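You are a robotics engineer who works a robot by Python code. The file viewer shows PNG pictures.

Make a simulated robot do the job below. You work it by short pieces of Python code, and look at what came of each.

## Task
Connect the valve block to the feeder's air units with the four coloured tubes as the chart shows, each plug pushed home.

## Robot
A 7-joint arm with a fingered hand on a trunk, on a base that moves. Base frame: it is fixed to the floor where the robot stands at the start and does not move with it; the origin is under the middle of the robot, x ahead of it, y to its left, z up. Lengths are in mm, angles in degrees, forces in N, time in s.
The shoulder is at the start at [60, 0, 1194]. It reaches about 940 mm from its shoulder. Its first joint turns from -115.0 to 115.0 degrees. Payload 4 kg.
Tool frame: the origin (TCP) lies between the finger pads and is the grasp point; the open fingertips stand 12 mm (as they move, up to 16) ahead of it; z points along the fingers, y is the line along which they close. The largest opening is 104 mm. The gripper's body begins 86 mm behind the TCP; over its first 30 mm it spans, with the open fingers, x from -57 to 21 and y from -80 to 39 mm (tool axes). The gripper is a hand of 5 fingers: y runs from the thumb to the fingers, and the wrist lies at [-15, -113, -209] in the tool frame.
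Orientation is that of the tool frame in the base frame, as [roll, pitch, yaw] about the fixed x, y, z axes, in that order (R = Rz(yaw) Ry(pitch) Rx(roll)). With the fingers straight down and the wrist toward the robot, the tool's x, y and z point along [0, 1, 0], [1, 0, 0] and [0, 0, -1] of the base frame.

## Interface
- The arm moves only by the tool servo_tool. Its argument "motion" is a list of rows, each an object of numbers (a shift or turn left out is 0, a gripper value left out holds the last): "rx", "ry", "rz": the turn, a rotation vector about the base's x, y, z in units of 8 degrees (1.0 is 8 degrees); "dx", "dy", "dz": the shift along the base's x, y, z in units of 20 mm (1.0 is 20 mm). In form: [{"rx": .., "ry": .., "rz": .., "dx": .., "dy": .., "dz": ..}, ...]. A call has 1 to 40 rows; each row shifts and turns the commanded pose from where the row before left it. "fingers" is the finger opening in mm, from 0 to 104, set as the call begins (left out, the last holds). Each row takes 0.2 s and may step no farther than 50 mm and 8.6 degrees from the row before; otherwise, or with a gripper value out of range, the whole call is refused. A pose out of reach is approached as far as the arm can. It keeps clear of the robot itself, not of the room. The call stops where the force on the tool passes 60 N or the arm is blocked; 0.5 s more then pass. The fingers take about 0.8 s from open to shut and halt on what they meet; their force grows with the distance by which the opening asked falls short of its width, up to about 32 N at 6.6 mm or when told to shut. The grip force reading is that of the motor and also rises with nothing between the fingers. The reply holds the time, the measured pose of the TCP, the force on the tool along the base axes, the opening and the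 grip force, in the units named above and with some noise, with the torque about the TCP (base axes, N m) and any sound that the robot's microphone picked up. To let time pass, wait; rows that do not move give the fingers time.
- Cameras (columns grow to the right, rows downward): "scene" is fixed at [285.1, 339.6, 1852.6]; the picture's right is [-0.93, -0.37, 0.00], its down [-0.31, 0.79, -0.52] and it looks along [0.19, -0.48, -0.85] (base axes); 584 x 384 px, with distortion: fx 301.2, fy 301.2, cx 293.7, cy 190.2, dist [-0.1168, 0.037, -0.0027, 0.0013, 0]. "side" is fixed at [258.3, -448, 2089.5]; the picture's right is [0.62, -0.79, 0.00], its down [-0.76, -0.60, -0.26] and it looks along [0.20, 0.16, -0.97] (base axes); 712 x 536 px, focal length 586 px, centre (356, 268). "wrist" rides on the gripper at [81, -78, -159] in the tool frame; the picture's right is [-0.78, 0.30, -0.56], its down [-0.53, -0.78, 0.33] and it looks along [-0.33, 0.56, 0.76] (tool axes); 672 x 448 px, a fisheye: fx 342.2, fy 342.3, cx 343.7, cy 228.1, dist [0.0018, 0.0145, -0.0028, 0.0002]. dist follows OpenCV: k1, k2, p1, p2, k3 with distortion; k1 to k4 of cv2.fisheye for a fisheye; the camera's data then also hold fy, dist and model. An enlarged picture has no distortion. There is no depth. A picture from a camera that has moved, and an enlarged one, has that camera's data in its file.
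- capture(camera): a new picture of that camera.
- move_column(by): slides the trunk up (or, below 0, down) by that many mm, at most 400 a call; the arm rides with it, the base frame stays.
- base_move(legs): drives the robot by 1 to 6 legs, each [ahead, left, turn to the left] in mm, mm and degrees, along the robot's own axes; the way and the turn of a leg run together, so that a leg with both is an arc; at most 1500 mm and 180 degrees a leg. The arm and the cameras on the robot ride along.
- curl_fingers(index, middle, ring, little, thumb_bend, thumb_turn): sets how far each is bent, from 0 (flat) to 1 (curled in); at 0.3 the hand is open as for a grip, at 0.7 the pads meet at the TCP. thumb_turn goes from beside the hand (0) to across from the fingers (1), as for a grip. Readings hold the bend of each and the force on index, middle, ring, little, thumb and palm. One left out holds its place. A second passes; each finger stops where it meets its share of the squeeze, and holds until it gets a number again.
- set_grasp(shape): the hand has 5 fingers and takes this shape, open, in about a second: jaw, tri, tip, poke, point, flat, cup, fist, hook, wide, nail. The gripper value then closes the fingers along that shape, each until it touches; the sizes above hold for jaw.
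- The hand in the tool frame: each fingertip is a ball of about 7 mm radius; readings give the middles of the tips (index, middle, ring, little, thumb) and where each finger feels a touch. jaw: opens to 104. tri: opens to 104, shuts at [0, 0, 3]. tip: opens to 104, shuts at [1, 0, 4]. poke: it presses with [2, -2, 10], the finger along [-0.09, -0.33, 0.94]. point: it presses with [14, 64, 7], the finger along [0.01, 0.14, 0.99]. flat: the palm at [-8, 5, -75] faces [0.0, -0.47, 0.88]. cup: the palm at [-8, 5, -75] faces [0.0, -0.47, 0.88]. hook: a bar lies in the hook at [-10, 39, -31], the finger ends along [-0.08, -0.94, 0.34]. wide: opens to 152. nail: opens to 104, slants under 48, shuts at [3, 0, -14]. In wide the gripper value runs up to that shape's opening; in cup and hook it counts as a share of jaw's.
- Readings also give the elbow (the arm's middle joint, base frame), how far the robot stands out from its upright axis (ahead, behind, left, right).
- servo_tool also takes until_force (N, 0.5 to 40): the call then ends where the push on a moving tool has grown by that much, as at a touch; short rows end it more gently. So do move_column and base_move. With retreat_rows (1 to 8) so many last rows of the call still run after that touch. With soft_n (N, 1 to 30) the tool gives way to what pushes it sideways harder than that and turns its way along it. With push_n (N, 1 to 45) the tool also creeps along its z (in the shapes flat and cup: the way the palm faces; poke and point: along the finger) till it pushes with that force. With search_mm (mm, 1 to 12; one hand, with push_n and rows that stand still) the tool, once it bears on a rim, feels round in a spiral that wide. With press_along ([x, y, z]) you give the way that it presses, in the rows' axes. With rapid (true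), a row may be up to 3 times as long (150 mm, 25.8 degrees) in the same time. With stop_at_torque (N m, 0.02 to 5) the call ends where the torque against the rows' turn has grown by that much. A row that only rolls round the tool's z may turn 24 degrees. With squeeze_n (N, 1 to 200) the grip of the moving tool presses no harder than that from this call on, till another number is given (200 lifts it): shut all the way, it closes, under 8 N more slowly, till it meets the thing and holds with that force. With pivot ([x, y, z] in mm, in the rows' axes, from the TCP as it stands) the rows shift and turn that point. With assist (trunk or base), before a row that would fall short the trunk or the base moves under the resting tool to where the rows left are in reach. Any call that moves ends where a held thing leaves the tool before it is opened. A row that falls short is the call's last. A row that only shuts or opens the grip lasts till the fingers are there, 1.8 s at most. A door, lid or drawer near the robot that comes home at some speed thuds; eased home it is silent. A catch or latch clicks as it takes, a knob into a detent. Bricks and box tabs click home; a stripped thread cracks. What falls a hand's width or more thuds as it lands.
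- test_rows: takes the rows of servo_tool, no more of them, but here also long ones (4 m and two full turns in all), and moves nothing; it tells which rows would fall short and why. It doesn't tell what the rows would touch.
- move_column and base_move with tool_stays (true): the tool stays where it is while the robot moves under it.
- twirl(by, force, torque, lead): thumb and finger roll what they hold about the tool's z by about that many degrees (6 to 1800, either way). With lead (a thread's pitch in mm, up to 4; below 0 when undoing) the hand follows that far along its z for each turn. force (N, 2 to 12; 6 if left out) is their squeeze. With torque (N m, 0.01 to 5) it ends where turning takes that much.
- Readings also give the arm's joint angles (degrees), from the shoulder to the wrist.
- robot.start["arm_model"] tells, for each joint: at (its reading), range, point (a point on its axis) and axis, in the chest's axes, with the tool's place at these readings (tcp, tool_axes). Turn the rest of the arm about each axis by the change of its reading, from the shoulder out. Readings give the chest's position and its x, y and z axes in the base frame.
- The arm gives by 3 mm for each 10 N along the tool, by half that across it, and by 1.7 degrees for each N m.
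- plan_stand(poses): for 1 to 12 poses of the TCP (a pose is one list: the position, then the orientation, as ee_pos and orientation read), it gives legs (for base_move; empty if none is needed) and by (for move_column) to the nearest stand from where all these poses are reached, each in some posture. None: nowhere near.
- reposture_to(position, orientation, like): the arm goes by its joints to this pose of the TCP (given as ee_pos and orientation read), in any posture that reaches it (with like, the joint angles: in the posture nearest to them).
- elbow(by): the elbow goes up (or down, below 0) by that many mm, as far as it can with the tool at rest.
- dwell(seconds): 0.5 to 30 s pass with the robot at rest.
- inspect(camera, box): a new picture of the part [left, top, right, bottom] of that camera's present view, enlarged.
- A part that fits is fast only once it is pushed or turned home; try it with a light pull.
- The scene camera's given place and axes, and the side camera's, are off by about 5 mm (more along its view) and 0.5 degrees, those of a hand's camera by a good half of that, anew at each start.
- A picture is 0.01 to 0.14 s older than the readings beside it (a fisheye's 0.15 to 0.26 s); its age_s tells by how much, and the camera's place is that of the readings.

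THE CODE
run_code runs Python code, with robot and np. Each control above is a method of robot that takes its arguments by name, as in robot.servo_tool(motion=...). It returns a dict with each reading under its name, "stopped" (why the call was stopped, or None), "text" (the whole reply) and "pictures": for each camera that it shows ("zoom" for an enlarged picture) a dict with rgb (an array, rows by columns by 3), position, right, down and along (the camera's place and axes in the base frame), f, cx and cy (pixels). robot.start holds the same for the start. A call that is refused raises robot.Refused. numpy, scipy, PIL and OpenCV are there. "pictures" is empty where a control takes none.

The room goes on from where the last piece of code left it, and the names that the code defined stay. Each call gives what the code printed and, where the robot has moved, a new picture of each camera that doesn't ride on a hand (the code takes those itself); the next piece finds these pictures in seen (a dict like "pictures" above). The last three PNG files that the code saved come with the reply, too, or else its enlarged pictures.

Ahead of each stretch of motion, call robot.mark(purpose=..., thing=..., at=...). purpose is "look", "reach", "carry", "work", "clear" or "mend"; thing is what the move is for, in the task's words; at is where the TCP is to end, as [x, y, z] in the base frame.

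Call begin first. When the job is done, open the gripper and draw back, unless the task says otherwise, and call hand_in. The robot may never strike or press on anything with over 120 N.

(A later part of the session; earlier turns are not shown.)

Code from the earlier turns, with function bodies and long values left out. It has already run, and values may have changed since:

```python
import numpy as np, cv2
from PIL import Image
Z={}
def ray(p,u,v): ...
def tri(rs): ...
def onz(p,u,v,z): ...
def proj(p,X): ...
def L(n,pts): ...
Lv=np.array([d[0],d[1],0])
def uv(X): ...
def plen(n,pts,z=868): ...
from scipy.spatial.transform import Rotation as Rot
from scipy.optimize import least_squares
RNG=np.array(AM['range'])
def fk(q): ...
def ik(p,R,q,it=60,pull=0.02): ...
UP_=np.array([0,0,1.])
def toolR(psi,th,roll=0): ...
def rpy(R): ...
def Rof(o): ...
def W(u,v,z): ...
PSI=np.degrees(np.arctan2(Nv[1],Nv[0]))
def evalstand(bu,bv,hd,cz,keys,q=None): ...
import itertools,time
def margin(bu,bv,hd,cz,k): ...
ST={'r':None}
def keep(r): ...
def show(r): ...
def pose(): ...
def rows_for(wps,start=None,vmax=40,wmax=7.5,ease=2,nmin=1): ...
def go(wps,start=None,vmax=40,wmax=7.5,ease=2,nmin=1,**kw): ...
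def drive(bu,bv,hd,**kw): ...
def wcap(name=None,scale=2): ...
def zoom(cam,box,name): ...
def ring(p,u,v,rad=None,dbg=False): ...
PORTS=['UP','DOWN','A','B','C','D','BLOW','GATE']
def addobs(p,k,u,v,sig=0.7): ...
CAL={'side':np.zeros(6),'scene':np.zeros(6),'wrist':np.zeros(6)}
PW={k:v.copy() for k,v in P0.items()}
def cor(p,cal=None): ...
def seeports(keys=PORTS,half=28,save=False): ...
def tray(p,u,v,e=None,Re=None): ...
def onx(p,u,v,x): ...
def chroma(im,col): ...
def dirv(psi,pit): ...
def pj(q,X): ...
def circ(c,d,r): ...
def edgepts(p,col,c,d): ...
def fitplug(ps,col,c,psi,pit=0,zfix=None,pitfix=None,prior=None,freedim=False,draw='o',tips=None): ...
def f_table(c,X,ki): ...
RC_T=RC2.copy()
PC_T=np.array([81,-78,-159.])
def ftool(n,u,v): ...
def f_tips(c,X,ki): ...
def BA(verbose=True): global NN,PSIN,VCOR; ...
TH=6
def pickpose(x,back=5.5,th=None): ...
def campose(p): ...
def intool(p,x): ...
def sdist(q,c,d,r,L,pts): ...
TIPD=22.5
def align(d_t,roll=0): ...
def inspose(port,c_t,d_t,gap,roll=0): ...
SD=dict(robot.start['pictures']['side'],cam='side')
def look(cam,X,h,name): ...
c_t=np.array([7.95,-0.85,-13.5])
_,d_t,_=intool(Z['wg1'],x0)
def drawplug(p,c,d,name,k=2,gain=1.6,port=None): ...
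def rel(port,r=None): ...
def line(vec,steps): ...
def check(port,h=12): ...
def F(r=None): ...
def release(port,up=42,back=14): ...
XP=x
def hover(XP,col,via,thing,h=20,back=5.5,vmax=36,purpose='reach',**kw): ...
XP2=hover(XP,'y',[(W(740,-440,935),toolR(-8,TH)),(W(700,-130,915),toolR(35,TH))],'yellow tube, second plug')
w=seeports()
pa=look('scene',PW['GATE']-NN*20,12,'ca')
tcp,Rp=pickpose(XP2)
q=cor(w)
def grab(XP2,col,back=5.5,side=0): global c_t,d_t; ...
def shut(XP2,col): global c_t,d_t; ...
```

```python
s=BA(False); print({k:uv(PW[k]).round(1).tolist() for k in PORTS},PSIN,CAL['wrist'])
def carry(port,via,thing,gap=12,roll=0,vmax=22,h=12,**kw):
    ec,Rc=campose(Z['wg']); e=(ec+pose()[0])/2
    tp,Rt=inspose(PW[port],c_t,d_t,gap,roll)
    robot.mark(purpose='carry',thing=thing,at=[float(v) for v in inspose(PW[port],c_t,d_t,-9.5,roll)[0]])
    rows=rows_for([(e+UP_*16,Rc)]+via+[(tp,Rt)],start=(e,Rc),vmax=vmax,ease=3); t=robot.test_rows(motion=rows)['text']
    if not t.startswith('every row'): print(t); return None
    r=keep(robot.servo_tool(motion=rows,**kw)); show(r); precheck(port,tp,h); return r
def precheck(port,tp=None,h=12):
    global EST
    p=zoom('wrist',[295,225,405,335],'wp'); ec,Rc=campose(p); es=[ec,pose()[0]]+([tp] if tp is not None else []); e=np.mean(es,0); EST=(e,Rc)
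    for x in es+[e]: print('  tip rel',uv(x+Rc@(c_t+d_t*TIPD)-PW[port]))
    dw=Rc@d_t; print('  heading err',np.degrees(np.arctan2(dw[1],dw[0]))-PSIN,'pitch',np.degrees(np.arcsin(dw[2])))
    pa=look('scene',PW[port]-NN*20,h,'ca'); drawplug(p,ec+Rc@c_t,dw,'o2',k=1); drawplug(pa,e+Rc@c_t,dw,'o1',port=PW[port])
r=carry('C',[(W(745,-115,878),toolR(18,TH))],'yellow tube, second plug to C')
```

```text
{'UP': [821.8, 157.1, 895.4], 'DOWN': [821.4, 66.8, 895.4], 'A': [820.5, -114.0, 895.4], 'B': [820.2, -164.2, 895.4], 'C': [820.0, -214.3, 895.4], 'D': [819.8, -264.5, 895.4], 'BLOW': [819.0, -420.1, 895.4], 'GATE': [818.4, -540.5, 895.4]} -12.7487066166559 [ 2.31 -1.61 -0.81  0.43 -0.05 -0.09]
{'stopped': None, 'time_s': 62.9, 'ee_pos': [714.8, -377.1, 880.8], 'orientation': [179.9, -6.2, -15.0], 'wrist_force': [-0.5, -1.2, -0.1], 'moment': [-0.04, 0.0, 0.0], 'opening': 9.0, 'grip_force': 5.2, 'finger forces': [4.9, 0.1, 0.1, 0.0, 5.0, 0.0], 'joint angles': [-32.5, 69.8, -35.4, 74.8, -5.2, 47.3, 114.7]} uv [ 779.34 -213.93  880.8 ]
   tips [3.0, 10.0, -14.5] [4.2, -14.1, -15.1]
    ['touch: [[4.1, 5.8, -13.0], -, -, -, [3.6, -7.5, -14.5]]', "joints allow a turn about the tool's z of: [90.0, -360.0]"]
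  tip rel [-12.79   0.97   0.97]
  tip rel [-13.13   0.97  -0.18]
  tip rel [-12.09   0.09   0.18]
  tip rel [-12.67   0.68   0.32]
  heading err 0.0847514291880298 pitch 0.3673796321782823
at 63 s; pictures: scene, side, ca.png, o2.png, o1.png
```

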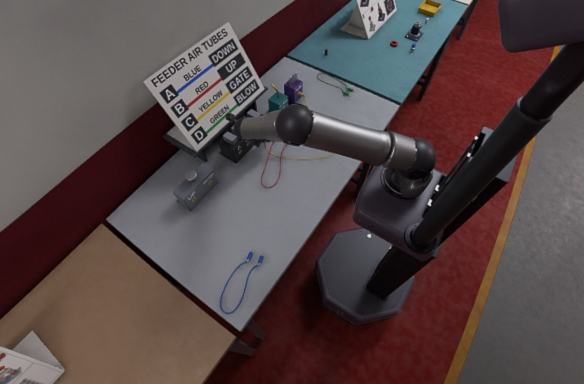

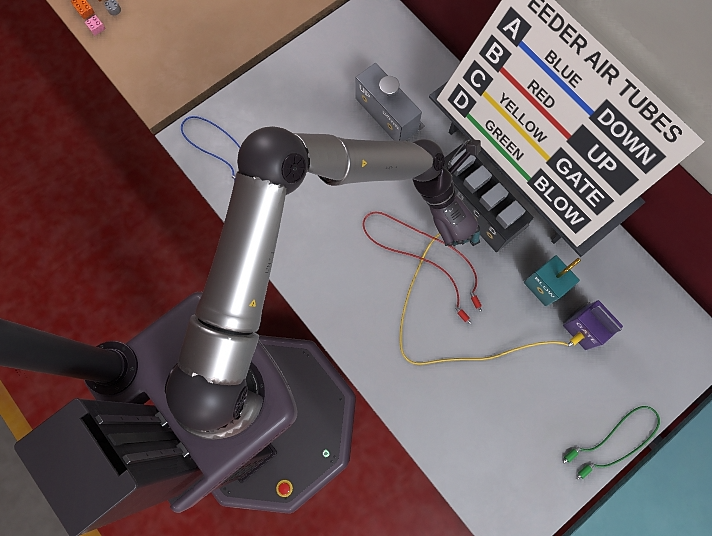

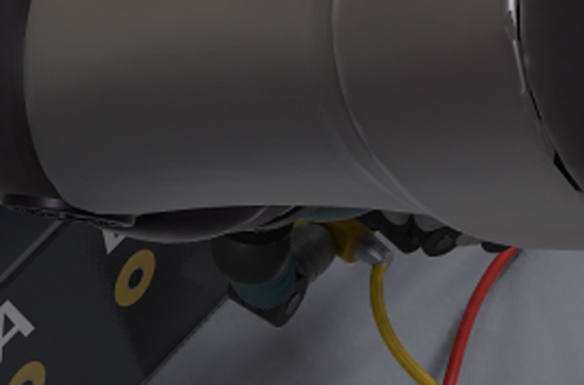

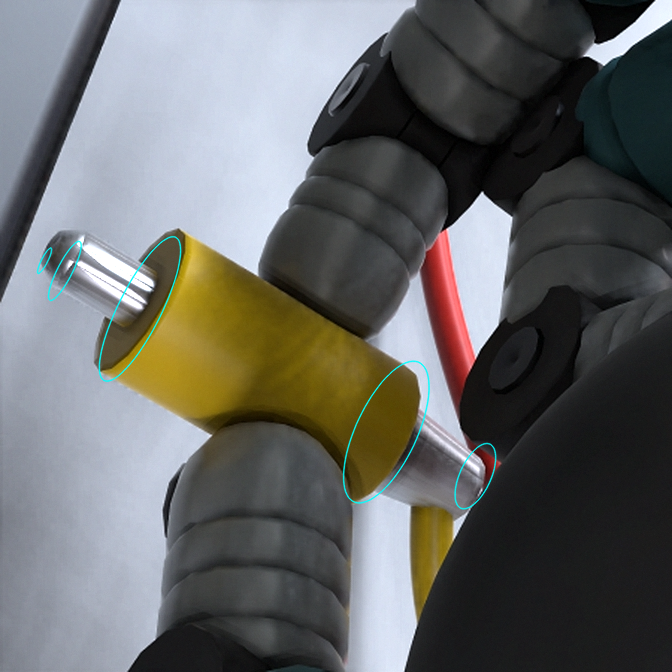

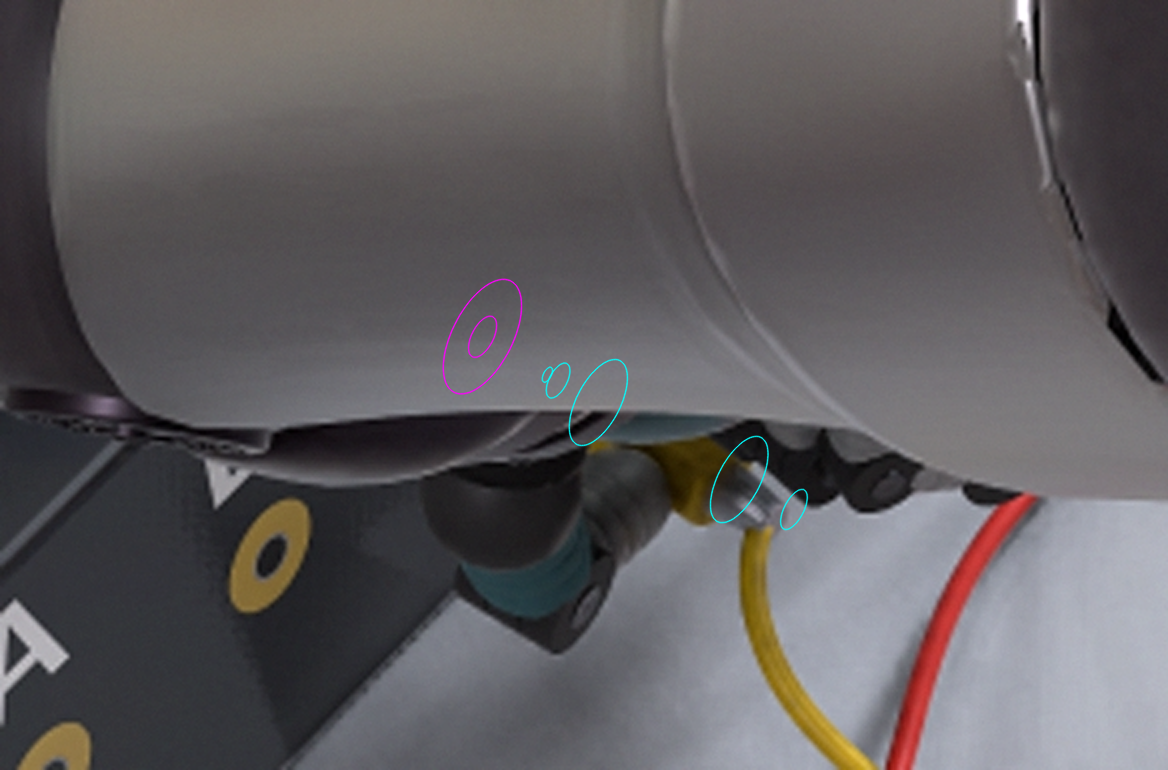

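```python
from scipy.ndimage import map_coordinates
def contour(q,c,d):
    o=q['position']; v=o-c; vp=v-(v@d)*d; D=np.linalg.norm(vp); a=vp/D; b=np.cross(d,a); R_=6.92; segs=[]
    def side(r,s0,s1,n):
        k=r/D; out=[]
        for sg in (1,-1):
            off=r*(k*a+sg*np.sqrt(1-k*k)*b); out.append(c+off+np.outer(np.linspace(s0,s1,n),d))
        return out
    segs+=side(R_,-11.5,11.8,26)
    def arc(s,r,t0,t1,n): t=np.radians(np.linspace(t0,t1,n)); return c+d*s+r*(np.outer(np.cos(t),a)+np.outer(np.sin(t),b))
    segs+=[arc(13,6.55,110,145,8),arc(13,6.55,215,250,8),arc(13,6.55,-68,68,24),arc(-12.6,R_,-68,68,22)]
    segs+=side(2.95,15.5,20,7)
    return segs
def refine(p,c,d,prior=None,draw='o2',rngs=(16,10,6,4,3),psig=None):
    q=cor(p); lab=cv2.GaussianBlur(cv2.cvtColor(np.clip((p['rgb']/255.)**0.7*255,0,255).astype(np.uint8),cv2.COLOR_RGB2LAB).astype(np.float32),(0,0),1.2)
    x=np.r_[c,np.degrees(np.arctan2(d[1],d[0])),np.degrees(np.arcsin(d[2]))]; x00=x.copy()
    def P(x): return [pj(q,s) for s in contour(q,x[:3],dirv(x[3],x[4]))]
    for rg in rngs:
        S=P(x); N=[]
        for s in S: t=np.gradient(s,axis=0); t/=np.linalg.norm(t,axis=1)[:,None]; N.append(np.c_[t[:,1],-t[:,0]])
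        S=np.vstack(S);N=np.vstack(N); ts=np.arange(-rg-1,rg+1.01,0.25)
        pts=S[:,None,:]+N[:,None,:]*ts[None,:,None]
        g=np.stack([map_coordinates(lab[...,k],[pts[...,1],pts[...,0]],order=1,mode='nearest')*w_ for k,w_ in enumerate((0.6,1,1))],-1)
        gm=np.linalg.norm(g[:,8:]-g[:,:-8],axis=2); tt=ts[4:-4]; gw=gm*np.exp(-0.5*(tt/(rg*0.9))**2); i=gw.argmax(1); T=S+N*tt[i][:,None]; wgt=np.clip(gm.max(1)/6,0,1)
        def res(x):
            e=((np.vstack(P(x))-T)*N).sum(1); sc=max(1.0,rg/5); r=np.sign(e)*np.sqrt(np.log1p((e/sc)**2))*wgt*0.6
            if prior is not None: r=np.r_[r,np.cross(prior[0]-x[:3],dirv(x[3],x[4]))/prior[1]]
            if psig: r=np.r_[r,(x[4]-x00[4])/psig]
            return r
        x=least_squares(res,x,x_scale=[1,1,1,3,3]).x
    if draw:
        k=1.5; im=cv2.resize(np.clip(p['rgb']*1.5,0,255).astype(np.uint8),None,fx=k,fy=k,interpolation=cv2.INTER_CUBIC)
        for s in P(x): cv2.polylines(im,[np.round(((s+.5)*k-.5)*8).astype(np.int32)],False,(0,255,255),1,cv2.LINE_AA,3)
        for t in T: cv2.circle(im,(int((t[0]+.5)*k),int((t[1]+.5)*k)),1,(255,0,255),-1)
        Image.fromarray(im[200:900,:800]).save(draw+'.png')
    return x
for n,dr in [('wg1','o1'),('wg','o3'),('wp','o2')]:
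    p=Z[n]; ec,Rc=campose(p); cc=c_t+(np.array([1.4,0,0.15]) if n=='wg1' else 0)
    x=refine(p,ec+Rc@cc,Rc@d_t,prior=(ec+Rc@np.array([3,-0.8,-13.9]),0.7),draw=dr); print(n,x[3:],intool(p,x))
```

```text
wg1 [-41.24   0.18] (array([  9.05,  -1.95, -15.28]), array([ 0.99, -0.04,  0.1 ]), (np.float64(-2.2), np.float64(5.9)))
wg [45.58  1.04] (array([  7.46,  -1.73, -15.24]), array([ 1.  , -0.04,  0.08]), (np.float64(-2.1), np.float64(4.9)))
wp [-14.75   4.2 ] (array([  7.46,  -1.51, -14.52]), array([ 1.  , -0.  ,  0.04]), (np.float64(-0.2), np.float64(2.1)))
at 63 s; pictures: o1.png, o3.png, o2.png
```

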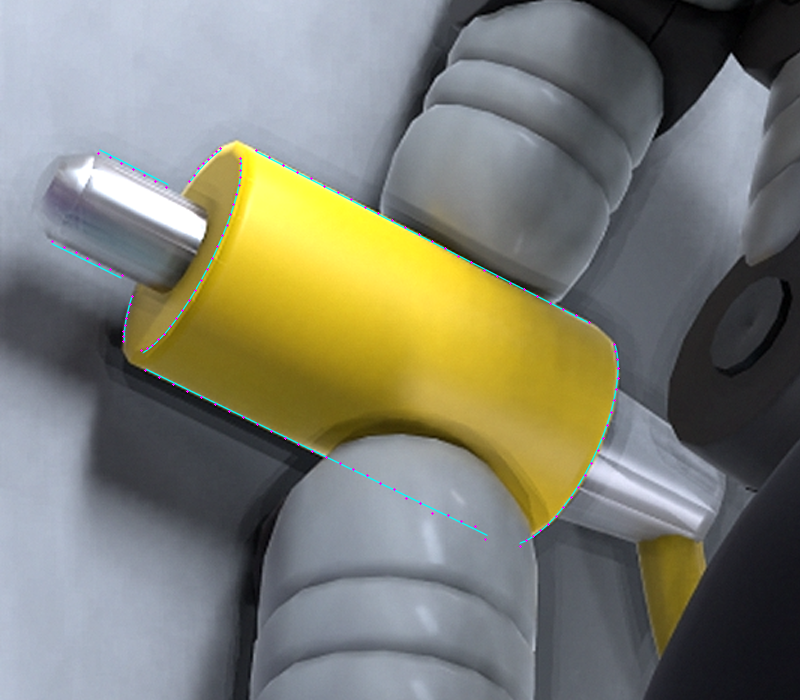

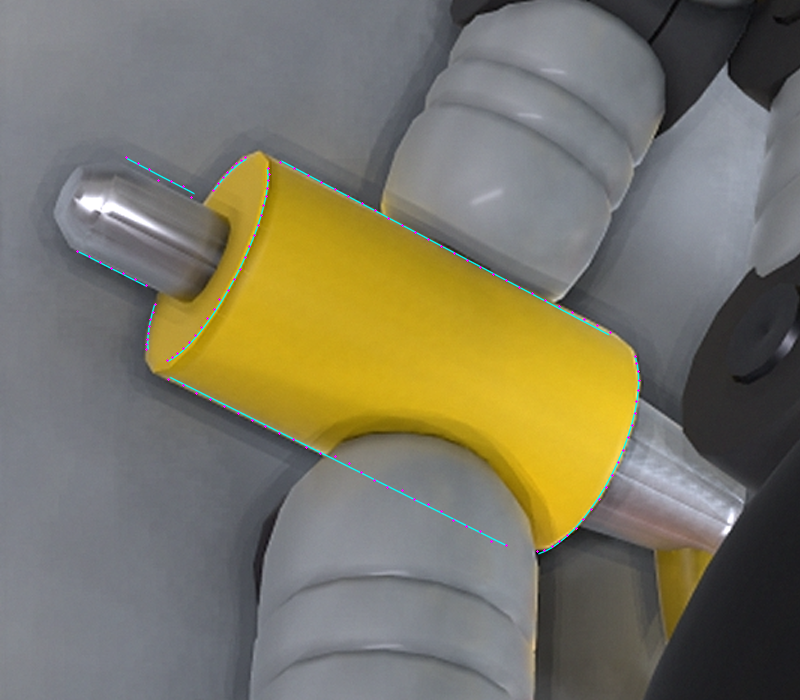

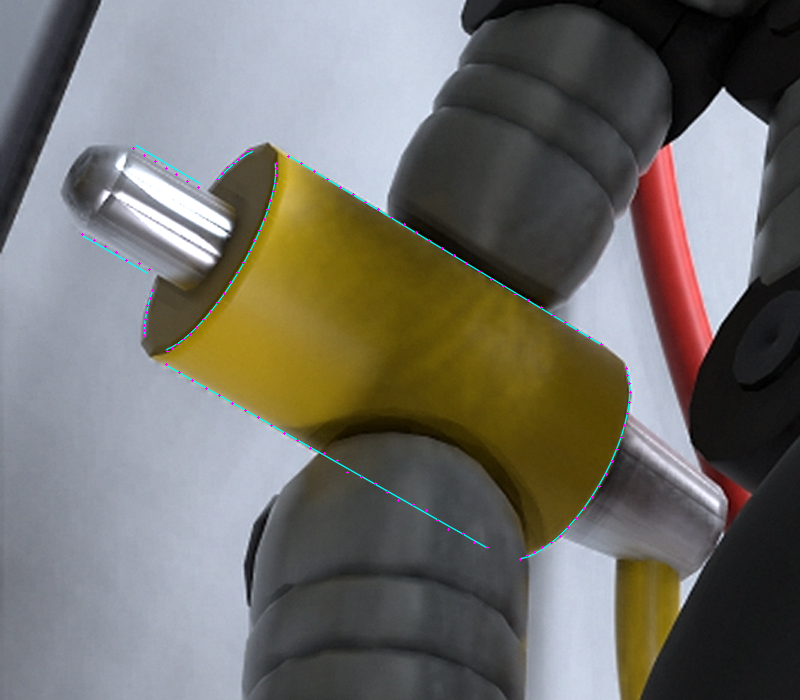

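```python
def inhand(p,draw='o2'):
    global c_t,d_t
    ec,Rc=campose(p); x=refine(p,ec+Rc@c_t,Rc@d_t,prior=(ec+Rc@np.array([3,-0.8,-13.9]),0.7),draw=draw); x[4]-=0.6
    c,d,a=intool(p,x); o=PC_T+RC_T@CAL['wrist'][:3]
    for _ in range(3):
        zp=(c+d*(3-c[0])/d[0])[2]; c=o+(c-o)*(1+(-13.9-zp)/(c[2]-o[2]))
    c_t,d_t=c,d; print('in hand',c_t,a)
def enter(port,yawoff=-1.5,roll=0,dv=0,dz=0):
    e,Rc=EST
    R=Rot.from_euler('z',yawoff,degrees=True).as_matrix()@align(d_t,roll)
    def at(g): return PW[port]+Lv*dv+UP_*dz-NN*g-R@(c_t+d_t*TIPD)
    robot.mark(purpose='work',thing='plug into '+port,at=[float(v) for v in at(-9.5)])
    rows=rows_for([(at(4),R)],start=(e,Rc),vmax=4,wmax=2.5,ease=0)+line(NN*15,[1]*7)
    r=keep(robot.servo_tool(motion=rows,until_force=3)); show(r); print('tip rel',rel(port),'F',F()); check(port); return r
inhand(Z['wp'])
r=enter('C')
```

```text
in hand [  7.06  -1.1  -13.71] (np.float64(-0.2), np.float64(2.7))
{'stopped': "stopped in row 7: the force on the tool changed by as much as was asked; the commanded pose now lies on the row's line, as far along as the tool got", 'time_s': 65.0, 'ee_pos': [727.1, -381.7, 880.4], 'orientation': [179.9, -2.7, -14.4], 'wrist_force': [-0.7, 0.7, -0.6], 'moment': [0.01, -0.02, 0.01], 'opening': 9.0, 'grip_force': 5.4, 'finger forces': [4.9, 0.0, 0.1, 0.0, 5.2, 0.1], 'joint angles': [-29.4, 71.6, -33.8, 68.4, -5.1, 52.9, 110.9]} uv [ 792.35 -215.77  880.4 ]
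   tips [3.0, 10.0, -14.5] [3.0, -13.6, -14.9]
    ['touch: [[3.1, 5.7, -13.9], -, -, -, [3.1, -8.4, -14.0]]', "joints allow a turn about the tool's z of: [80.0, -360.0]", "stopped in row 7: the force on the tool changed by as much as was asked; the commanded pose now lies on the row's line, as far along as the tool got"]
tip rel [ 1.28 -1.22 -0.98] F [-0.83  0.53 -0.6 ]
tip rel (cam) [ 2.64  0.61 -1.85]
at 65 s; pictures: scene, side, ca.png, o2.png, o1.png
```

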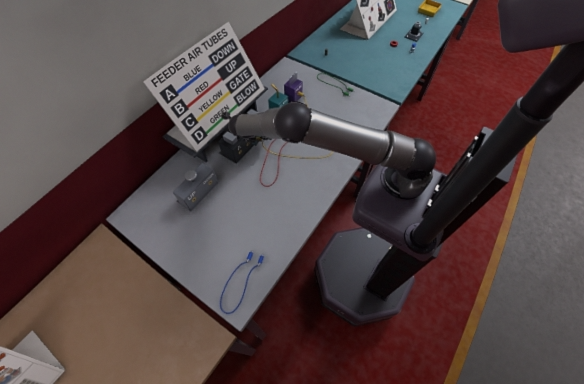

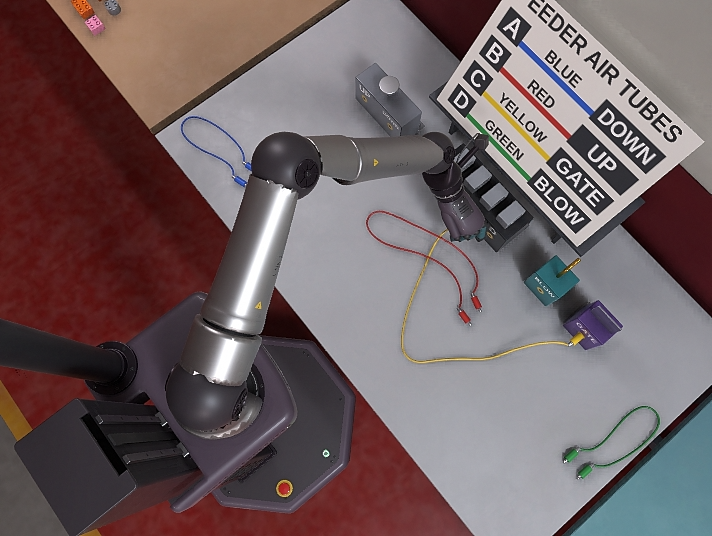

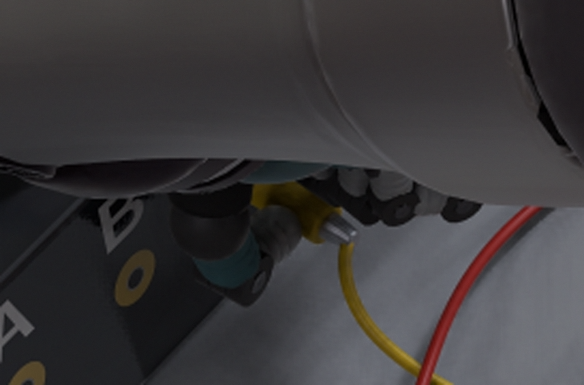

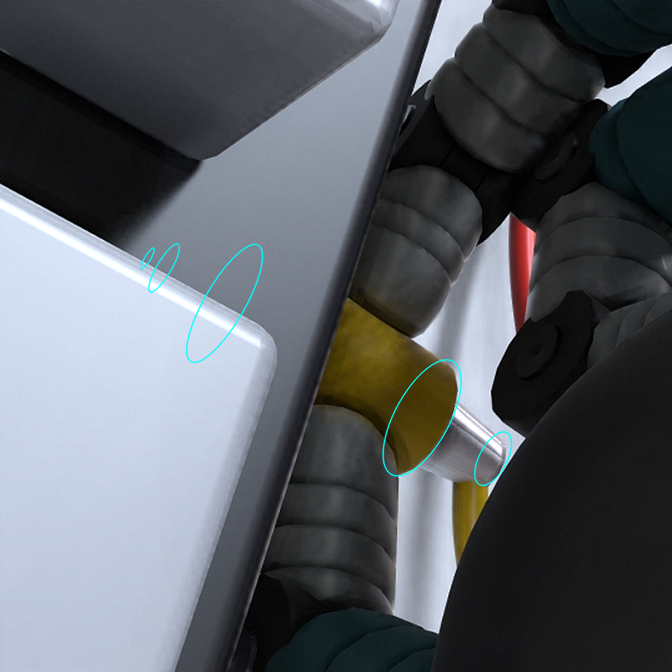

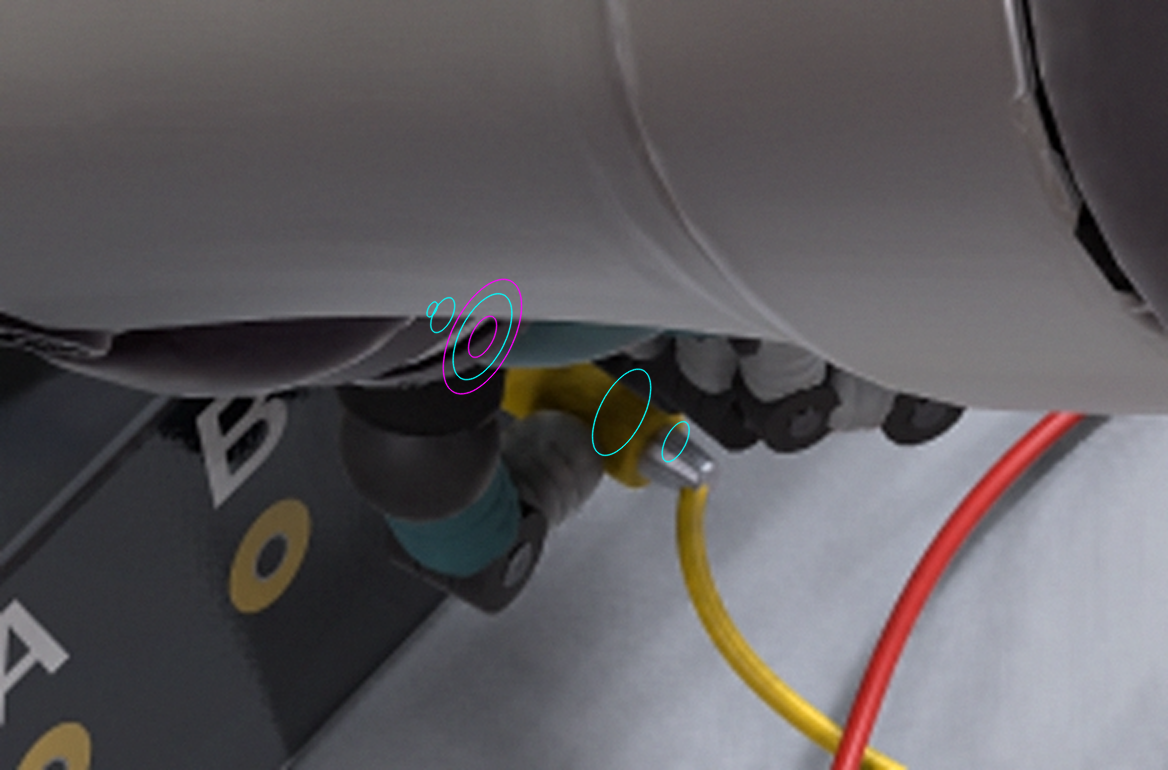

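```python
def push(port,yaw=-2.5,dv=0,dz=0,n=20,still=5):
    rows=line(Lv*dv+UP_*dz+NN*1e-3,[1,1,1])
    for q in rows: q['rz']=yaw/8/3
    r=keep(robot.servo_tool(motion=rows+[dict(dz=0)]*still,push_n=n,press_along=[float(v) for v in NN],pivot=[float(v) for v in NN*27+UP_*13],squeeze_n=25,fingers=0))
    show(r); print('tip rel',rel(port),'F',F()); check(port); return r
r=push('C',yaw=-2.5,dv=-0.8,dz=0.4)
```

```text
{'stopped': None, 'time_s': 66.8, 'ee_pos': [737.1, -383.3, 880.0], 'orientation': [179.9, -2.6, -17.2], 'wrist_force': [-13.2, 3.4, 1.8], 'moment': [-0.02, -0.2, 0.0], 'opening': 7.0, 'grip_force': 24.8, 'finger forces': [22.7, 0.0, 0.0, 0.1, 22.9, 0.0], 'joint angles': [-27.9, 73.5, -33.8, 63.6, -4.2, 57.0, 111.9]} uv [ 802.46 -215.17  880.  ]
   tips [3.0, 10.0, -14.5] [0.9, -11.6, -16.4]
    ['mean force: [-13.49, 2.35, 1.16]', 'touch: [[3.1, 6.2, -12.8], -, -, -, [1.2, -6.9, -15.1]]', "joints allow a turn about the tool's z of: [70.0, -240.0]", 'heard: snap']
tip rel [11.39 -2.04 -1.43] F [-13.68  -0.62   1.16]
tip rel (cam) [11.32 -2.44 -0.46]
at 67 s; pictures: scene, side, ca.png, o2.png, o1.png
```

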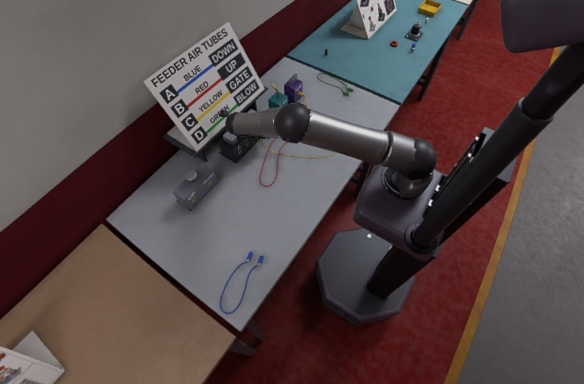

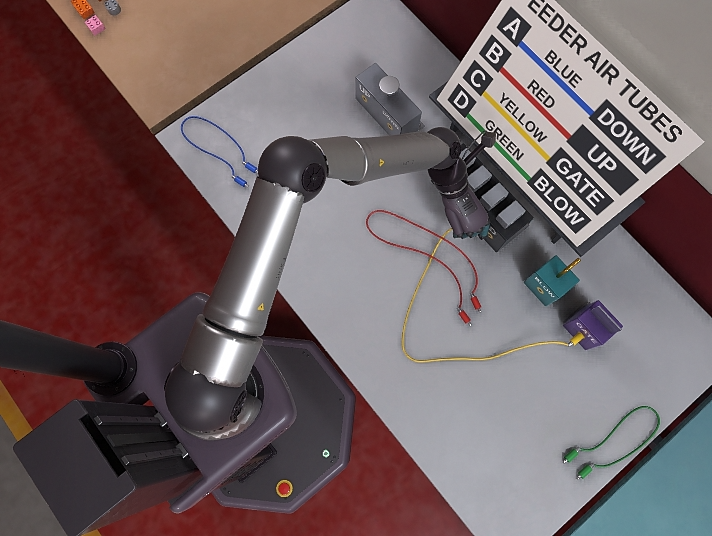

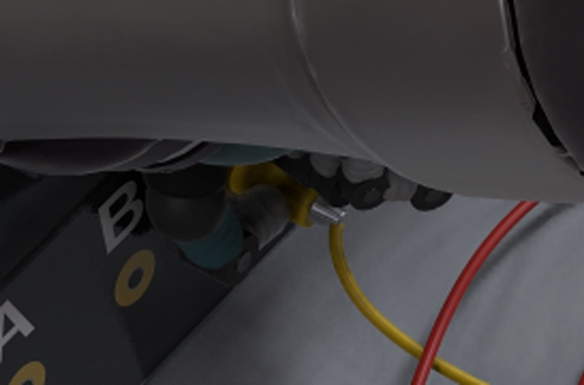

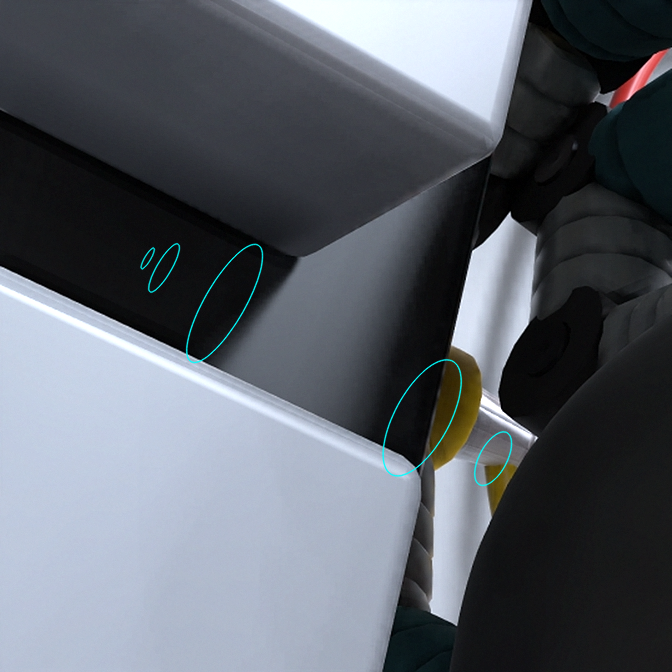

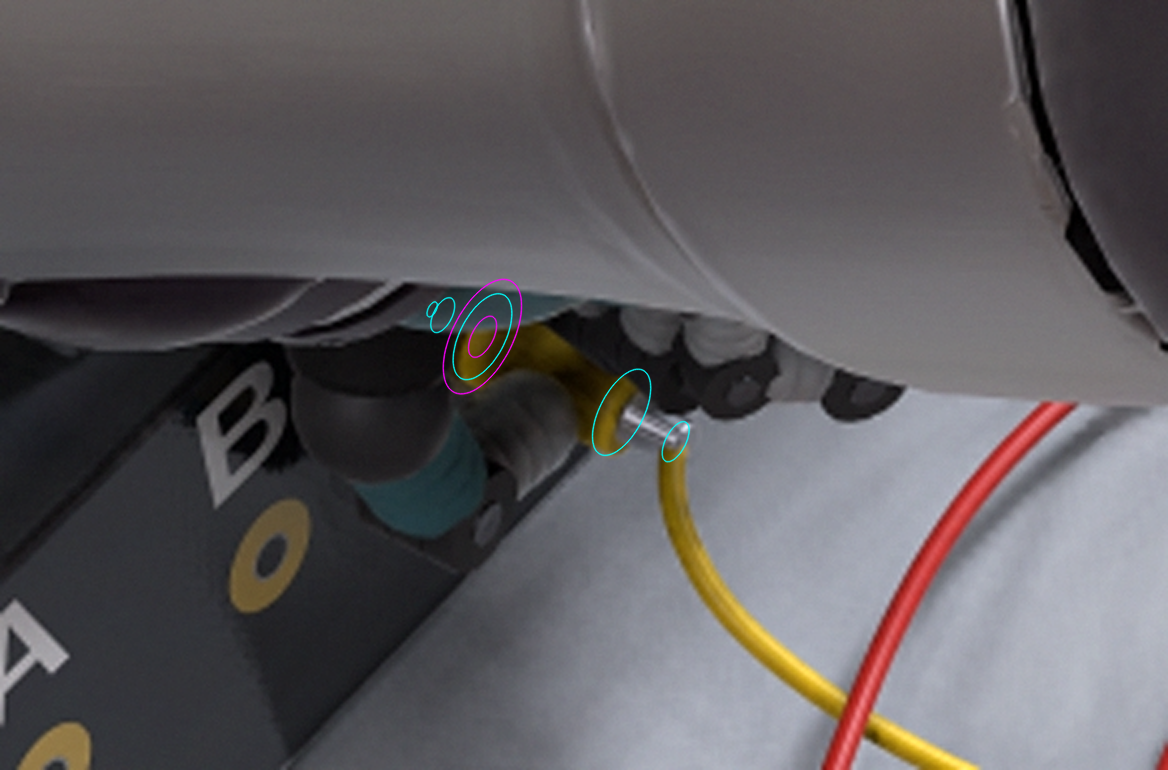

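```python
def pull(port,yaw=2.5,k=0.7,dv=0,want=3.0):
    f=F(); d=(-f[0]+want)*k
    rows=line(-NN*d+Lv*dv,[1,1.3,1.3,1])
    for q in rows: q['rz']=yaw/8/4
    r=keep(robot.servo_tool(motion=rows+[dict(dz=0)]*2)); show(r); print('back',d,'F',F(),'tip rel',rel(port)); return r
r=pull('C')
pa=look('scene',PW['C']-NN*20,12,'ca'); drawplug(pa,PW['C']-NN*13,NN,'o1',port=PW['C'])
```

```text
{'stopped': None, 'time_s': 68.1, 'ee_pos': [733.1, -381.9, 880.8], 'orientation': [179.9, -2.8, -14.4], 'wrist_force': [6.0, -1.7, -1.2], 'moment': [0.03, 0.08, 0.05], 'opening': 6.8, 'grip_force': 24.7, 'finger forces': [22.6, 0.0, 0.1, 0.1, 23.0, 0.0], 'joint angles': [-29.2, 71.9, -34.0, 67.3, -5.1, 53.4, 110.8]} uv [ 798.25 -214.67  880.8 ]
   tips [4.0, 8.9, -13.6] [3.6, -12.8, -16.1]
    ['mean force: [5.21, -1.18, -0.46]', 'touch: [[3.0, 5.3, -13.0], -, -, -, [4.2, -7.6, -15.5]]', "joints allow a turn about the tool's z of: [80.0, -360.0]"]
back 11.675474911955845 F [ 5.34 -0.03 -0.46] tip rel [ 7.15 -0.12 -0.53]
at 68 s; pictures: scene, side, ca.png, o1.png
```

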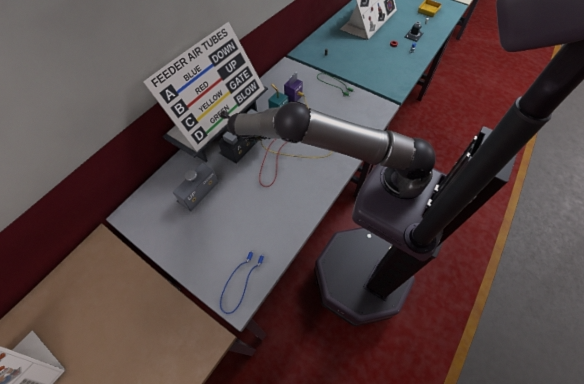

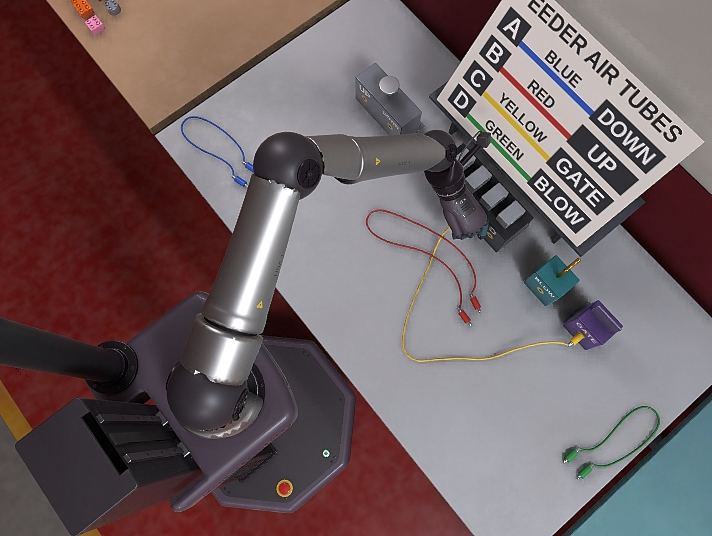

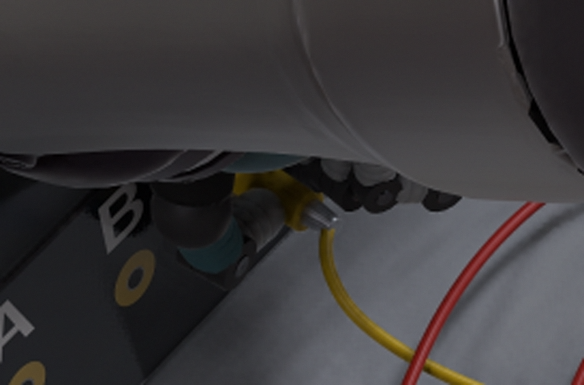

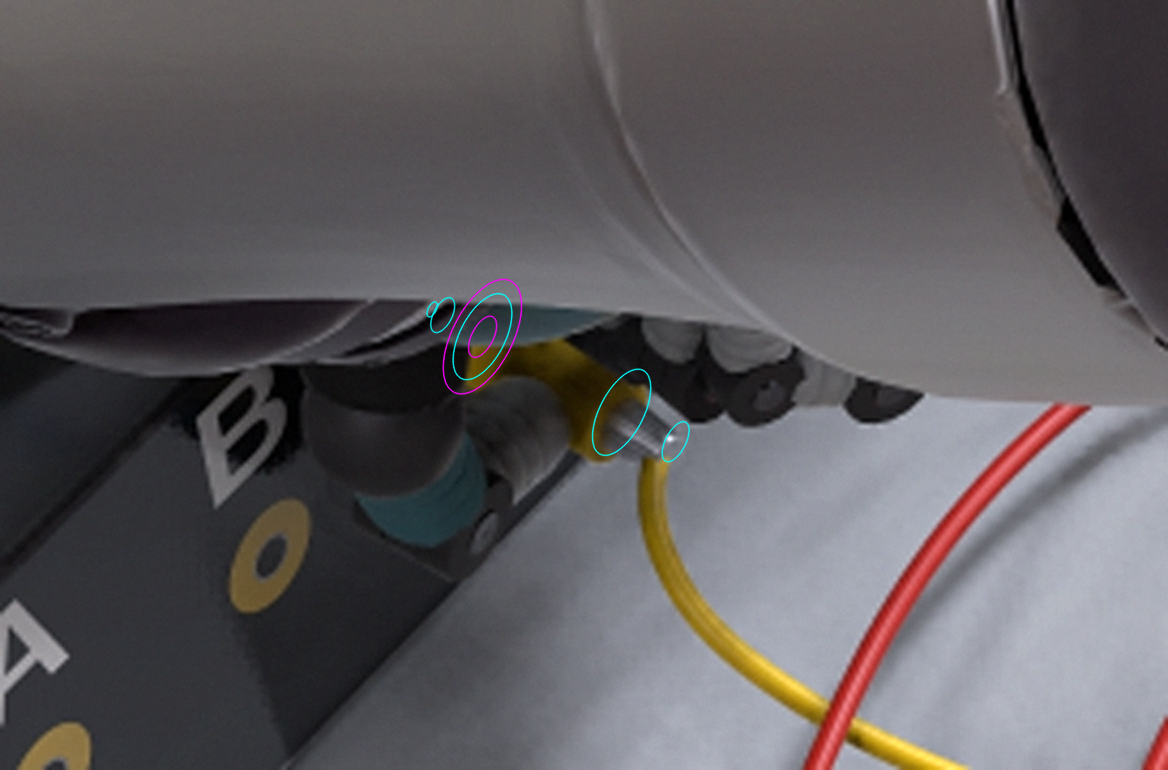

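```python
r=release('C',up=45,back=16)
X0=onz(cor(SD),470,310,858); pb=look('side',X0,28,'sa'); 
XR=[]
for a in [(476,302),(465,317)]:
    x=fitplug([pb],'r',onz(cor(SD),*a,858),-110,zfix=858,pitfix=(0,.1),draw='o2'); print(uv(x[:3]),x[3:]); XR.append(x)
d=dirv(XR[0][3],0); y=np.cross(-UP_,d); print('r2 rel r1',(XR[1][:3]-XR[0][:3])@d,(XR[1][:3]-XR[0][:3])@y)
zoom('side',[350,195,600,380],'sb')
```

```text
{'stopped': None, 'time_s': 71.5, 'ee_pos': [715.1, -377.8, 925.9], 'orientation': [179.8, -2.8, -14.4], 'wrist_force': [0.0, -0.7, -0.6], 'moment': [-0.02, 0.01, -0.02], 'opening': 26.4, 'grip_force': 0.0, 'finger forces': [0.0, 0.0, 0.0, 0.1, 0.1, 0.0], 'joint angles': [-31.6, 65.2, -35.4, 73.6, -5.9, 53.8, 109.3]} uv [ 779.79 -214.55  925.9 ]
   tips [2.2, 20.1, -14.0] [1.8, -21.2, -14.4]
    ["joints allow a turn about the tool's z of: [90.0, -360.0]"]
[ 707.12 -353.45  858.  ] [-116.92   -0.      6.85   25.79]
[ 669.1  -361.01  858.  ] [-107.83    0.      6.85   25.8 ]
r2 rel r1 16.80767759944275 34.93006788389048
at 71 s; pictures: scene, side, sa.png, o2.png, sb.png
```

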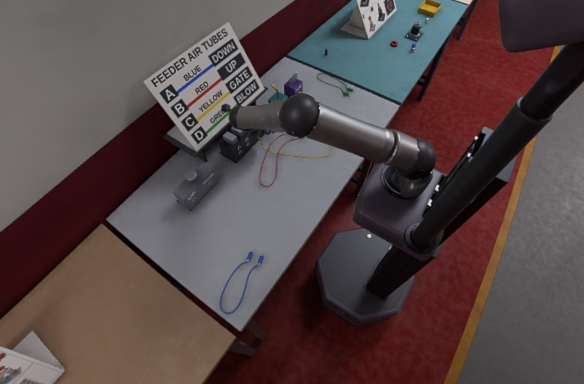

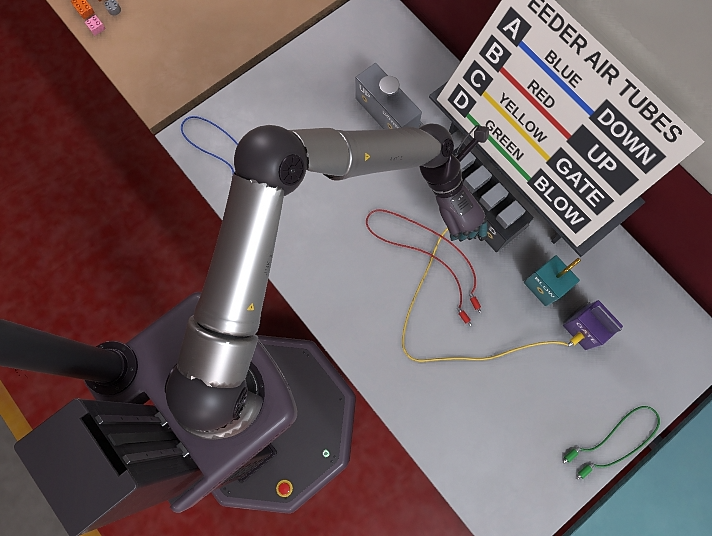

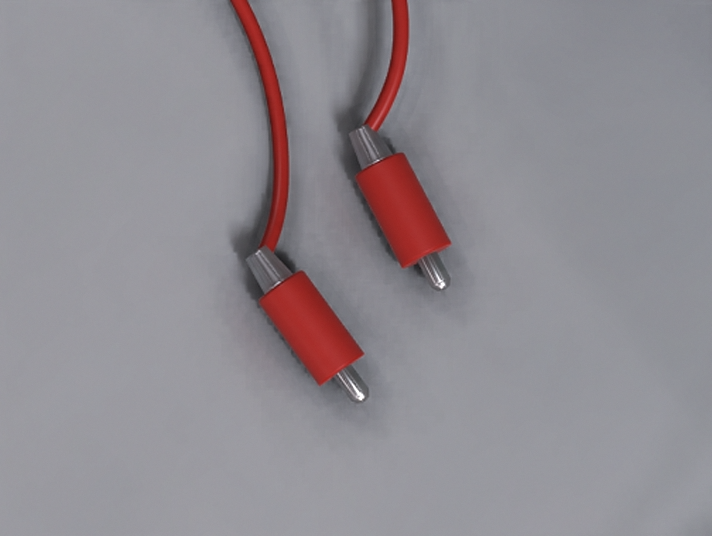

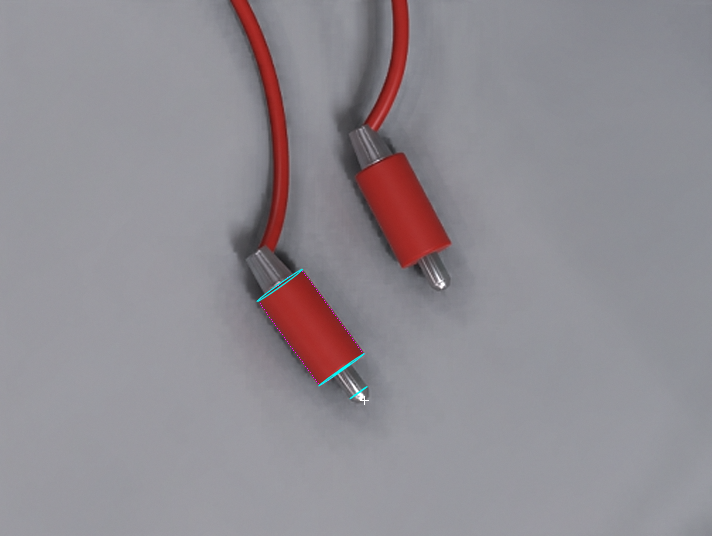

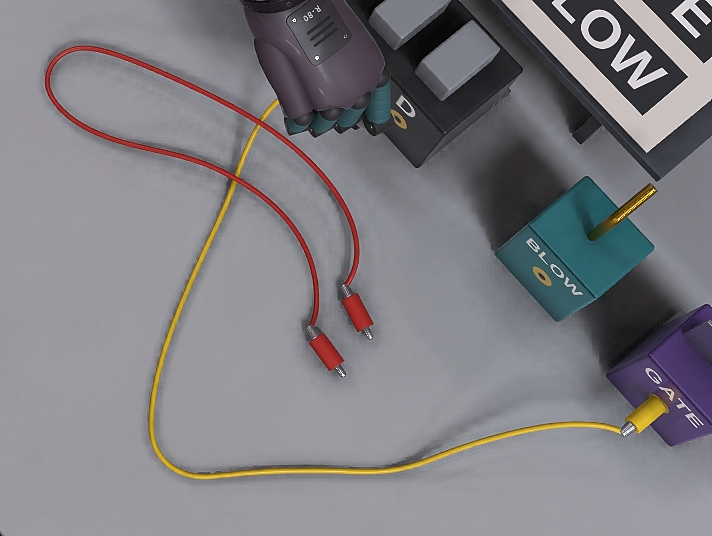

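```python
def settg(name,tcpR): tg2[name]=tcpR
tg2={}
ct0=np.array([8,-0.9,-13.6]); dt0=dirv(-2,0)*np.cos(np.radians(5))+np.array([0,0,np.sin(np.radians(5))])
for k in PORTS: tg2[k]=inspose(PW[k],ct0,dt0,-12)
tg2['r1']=pickpose(XR[0]); tg2['r2']=pickpose(XR[1])
XB=[fitplug([Z['s_bplug']],'b',onz(cor(Z['s_bplug']),*a,858),-85,zfix=858,pitfix=(0,.1),draw=None) for a in [(408,191),(278,360)]]
XG=[fitplug([Z['s_gplug']],'g',onz(cor(Z['s_gplug']),*a,858),165,zfix=858,pitfix=(0,.1),draw=None) for a in [(272,248),(407,405)]]
for x in XB+XG: print(uv(x[:3]),x[3])
tg2['b1']=pickpose(XB[0]); tg2['b2']=pickpose(XB[1]); tg2['g1']=pickpose(XG[0]); tg2['g2']=pickpose(XG[1])
def margin2(bu,bv,hd,cz,k):
    Rb=Rot.from_euler('z',hd,degrees=True).as_matrix();c=W(bu,bv,cz)
    p,R=tg2[k]; psi=np.degrees(np.arctan2(R[1,0],R[0,0])); pl=Rb.T@(p-c); R=Rb.T@R
    w=pl+R@np.array([-15,-113,-209.]); az=np.degrees(np.arctan2(w[1],w[0]-60)); rel=psi-hd-az
    q=[-az-10,60,-20,90,10,20,np.clip(75-rel,-160,160)] if rel<50 else [-az-10,50,-20,90,-10,-30,np.clip(75-rel,-160,160)]
    q,e,a,pts=ik(pl,R,q,it=40)
    return min((q-RNG[:,0]).min(),(RNG[:,1]-q).min())-e-a*3,q
for bu,bv,cz in itertools.product([150,200,240],[-210,-130,-50,30],[1195,1120]):
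    ms=[margin2(bu,bv,PSI,cz,k) for k in ['r1','r2','UP','B']]; print(bu,bv,cz,[round(m[0]) for m in ms],ms[0][1].round(0))
print(robot.plan_stand(poses=[list(map(float,np.r_[tg2[k][0],rpy(tg2[k][1])])) for k in ['r1','r2','UP','B']])['text'])
```

```text
[525.42 201.54 858.  ] -86.10660963911468
[486.6  189.84 858.  ] -86.05489041171926
[ 645.2  -704.68  858.  ] 166.67742328616976
[ 644.89 -743.85  858.  ] 166.70179791251994
150 -210 1195 [1, 11, -324, 58] [ -2.  86. -39.  44.  33.  96. 171.]
150 -210 1120 [2, 12, -269, 53] [ -3.  77. -39.  50.  29. 100. 170.]
150 -130 1195 [2, 15, -3, 65] [ 10.  88. -32.  34.  23.  98. 170.]
150 -130 1120 [5, 17, 12, 60] [  7.  79. -34.  41.  22. 102. 167.]
150 -50 1195 [3, 18, 37, 68] [ 23.  98. -26.   9.  14. 109. 169.]
150 -50 1120 [6, 21, 34, 66] [ 19.  86. -31.  23.  17. 109. 165.]
150 30 1195 [-324, 13, 48, 66] [ 39. 119. -26.   2.  10. 115. 168.]
150 30 1120 [-94, 13, 44, 69] [ 29.  93. -25.  18.  10. 109. 162.]
200 -210 1195 [5, 15, -225, 64] [ -6.  79. -37.  62.  31.  87. 167.]
200 -210 1120 [6, 16, -12, 59] [ -7.  71. -39.  66.  28.  92. 166.]
200 -130 1195 [9, 20, 32, 71] [  4.  81. -36.  54.  25.  88. 163.]
200 -130 1120 [11, 21, 28, 67] [  3.  73. -38.  59.  23.  93. 161.]
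200 -50 1195 [12, 23, 45, 69] [ 15.  86. -35.  42.  21.  93. 160.]
200 -50 1120 [14, 26, 41, 67] [ 13.  77. -37.  47.  19.  97. 158.]
200 30 1195 [11, 26, 55, 71] [ 29.  95. -31.  16.  14. 104. 160.]
200 30 1120 [10, 25, 50, 68] [ 26.  85. -34.  26.  15. 105. 156.]
240 -210 1195 [9, 18, 21, 63] [ -8.  76. -38.  73.  31.  81. 163.]
240 -210 1120 [10, 18, 18, 62] [-10.  67. -40.  77.  27.  86. 162.]
240 -130 1195 [13, 23, 38, 62] [  2.  78. -37.  66.  26.  82. 159.]
240 -130 1120 [14, 24, 34, 59] [  0.  69. -40.  70.  23.  87. 158.]
240 -50 1195 [16, 27, 49, 60] [ 12.  81. -37.  55.  22.  86. 156.]
240 -50 1120 [18, 29, 45, 58] [ 10.  73. -39.  60.  20.  90. 154.]
240 30 1195 [18, 30, 56, 62] [ 24.  87. -36.  38.  18.  92. 154.]
240 30 1120 [20, 31, 54, 59] [ 22.  79. -38.  44.  16.  95. 151.]
legs: [[150.0, 150.0, 0.0]]
by: 0.0
at 71 s; pictures: scene, side
```

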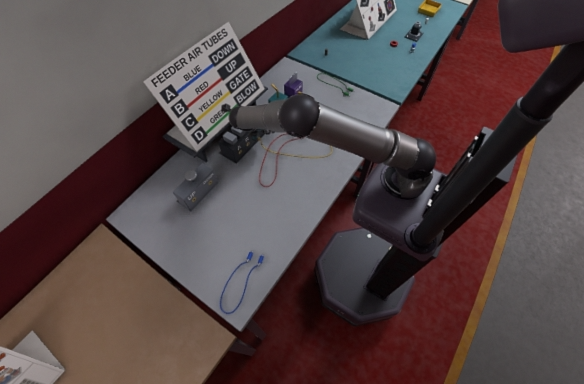

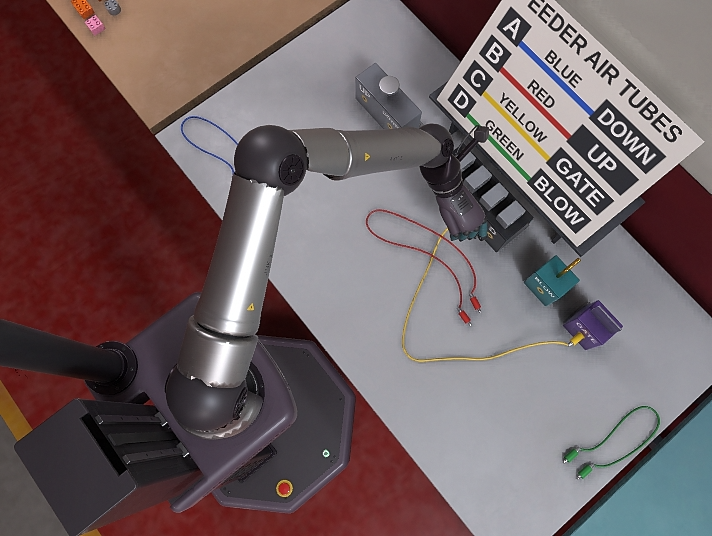

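```python
pa=zoom('scene',[330,150,450,260],'ca'); pb=zoom('side',[160,290,380,520],'sb'); print(ST['r']['robot x, y, heading'],uv(np.r_[ST['r']['robot x, y, heading'][:2],0]))
for a in [(155,134),(474,535)]: print(uv(onz(cor(SD),*a,851)))
```

```text
[104.1, -237.2, -12.7] [ 152.84 -209.14    0.  ]
[404.8  414.46 851.  ]
[ 396.31 -691.07  851.  ]
at 71 s; pictures: ca.png, sb.png
```

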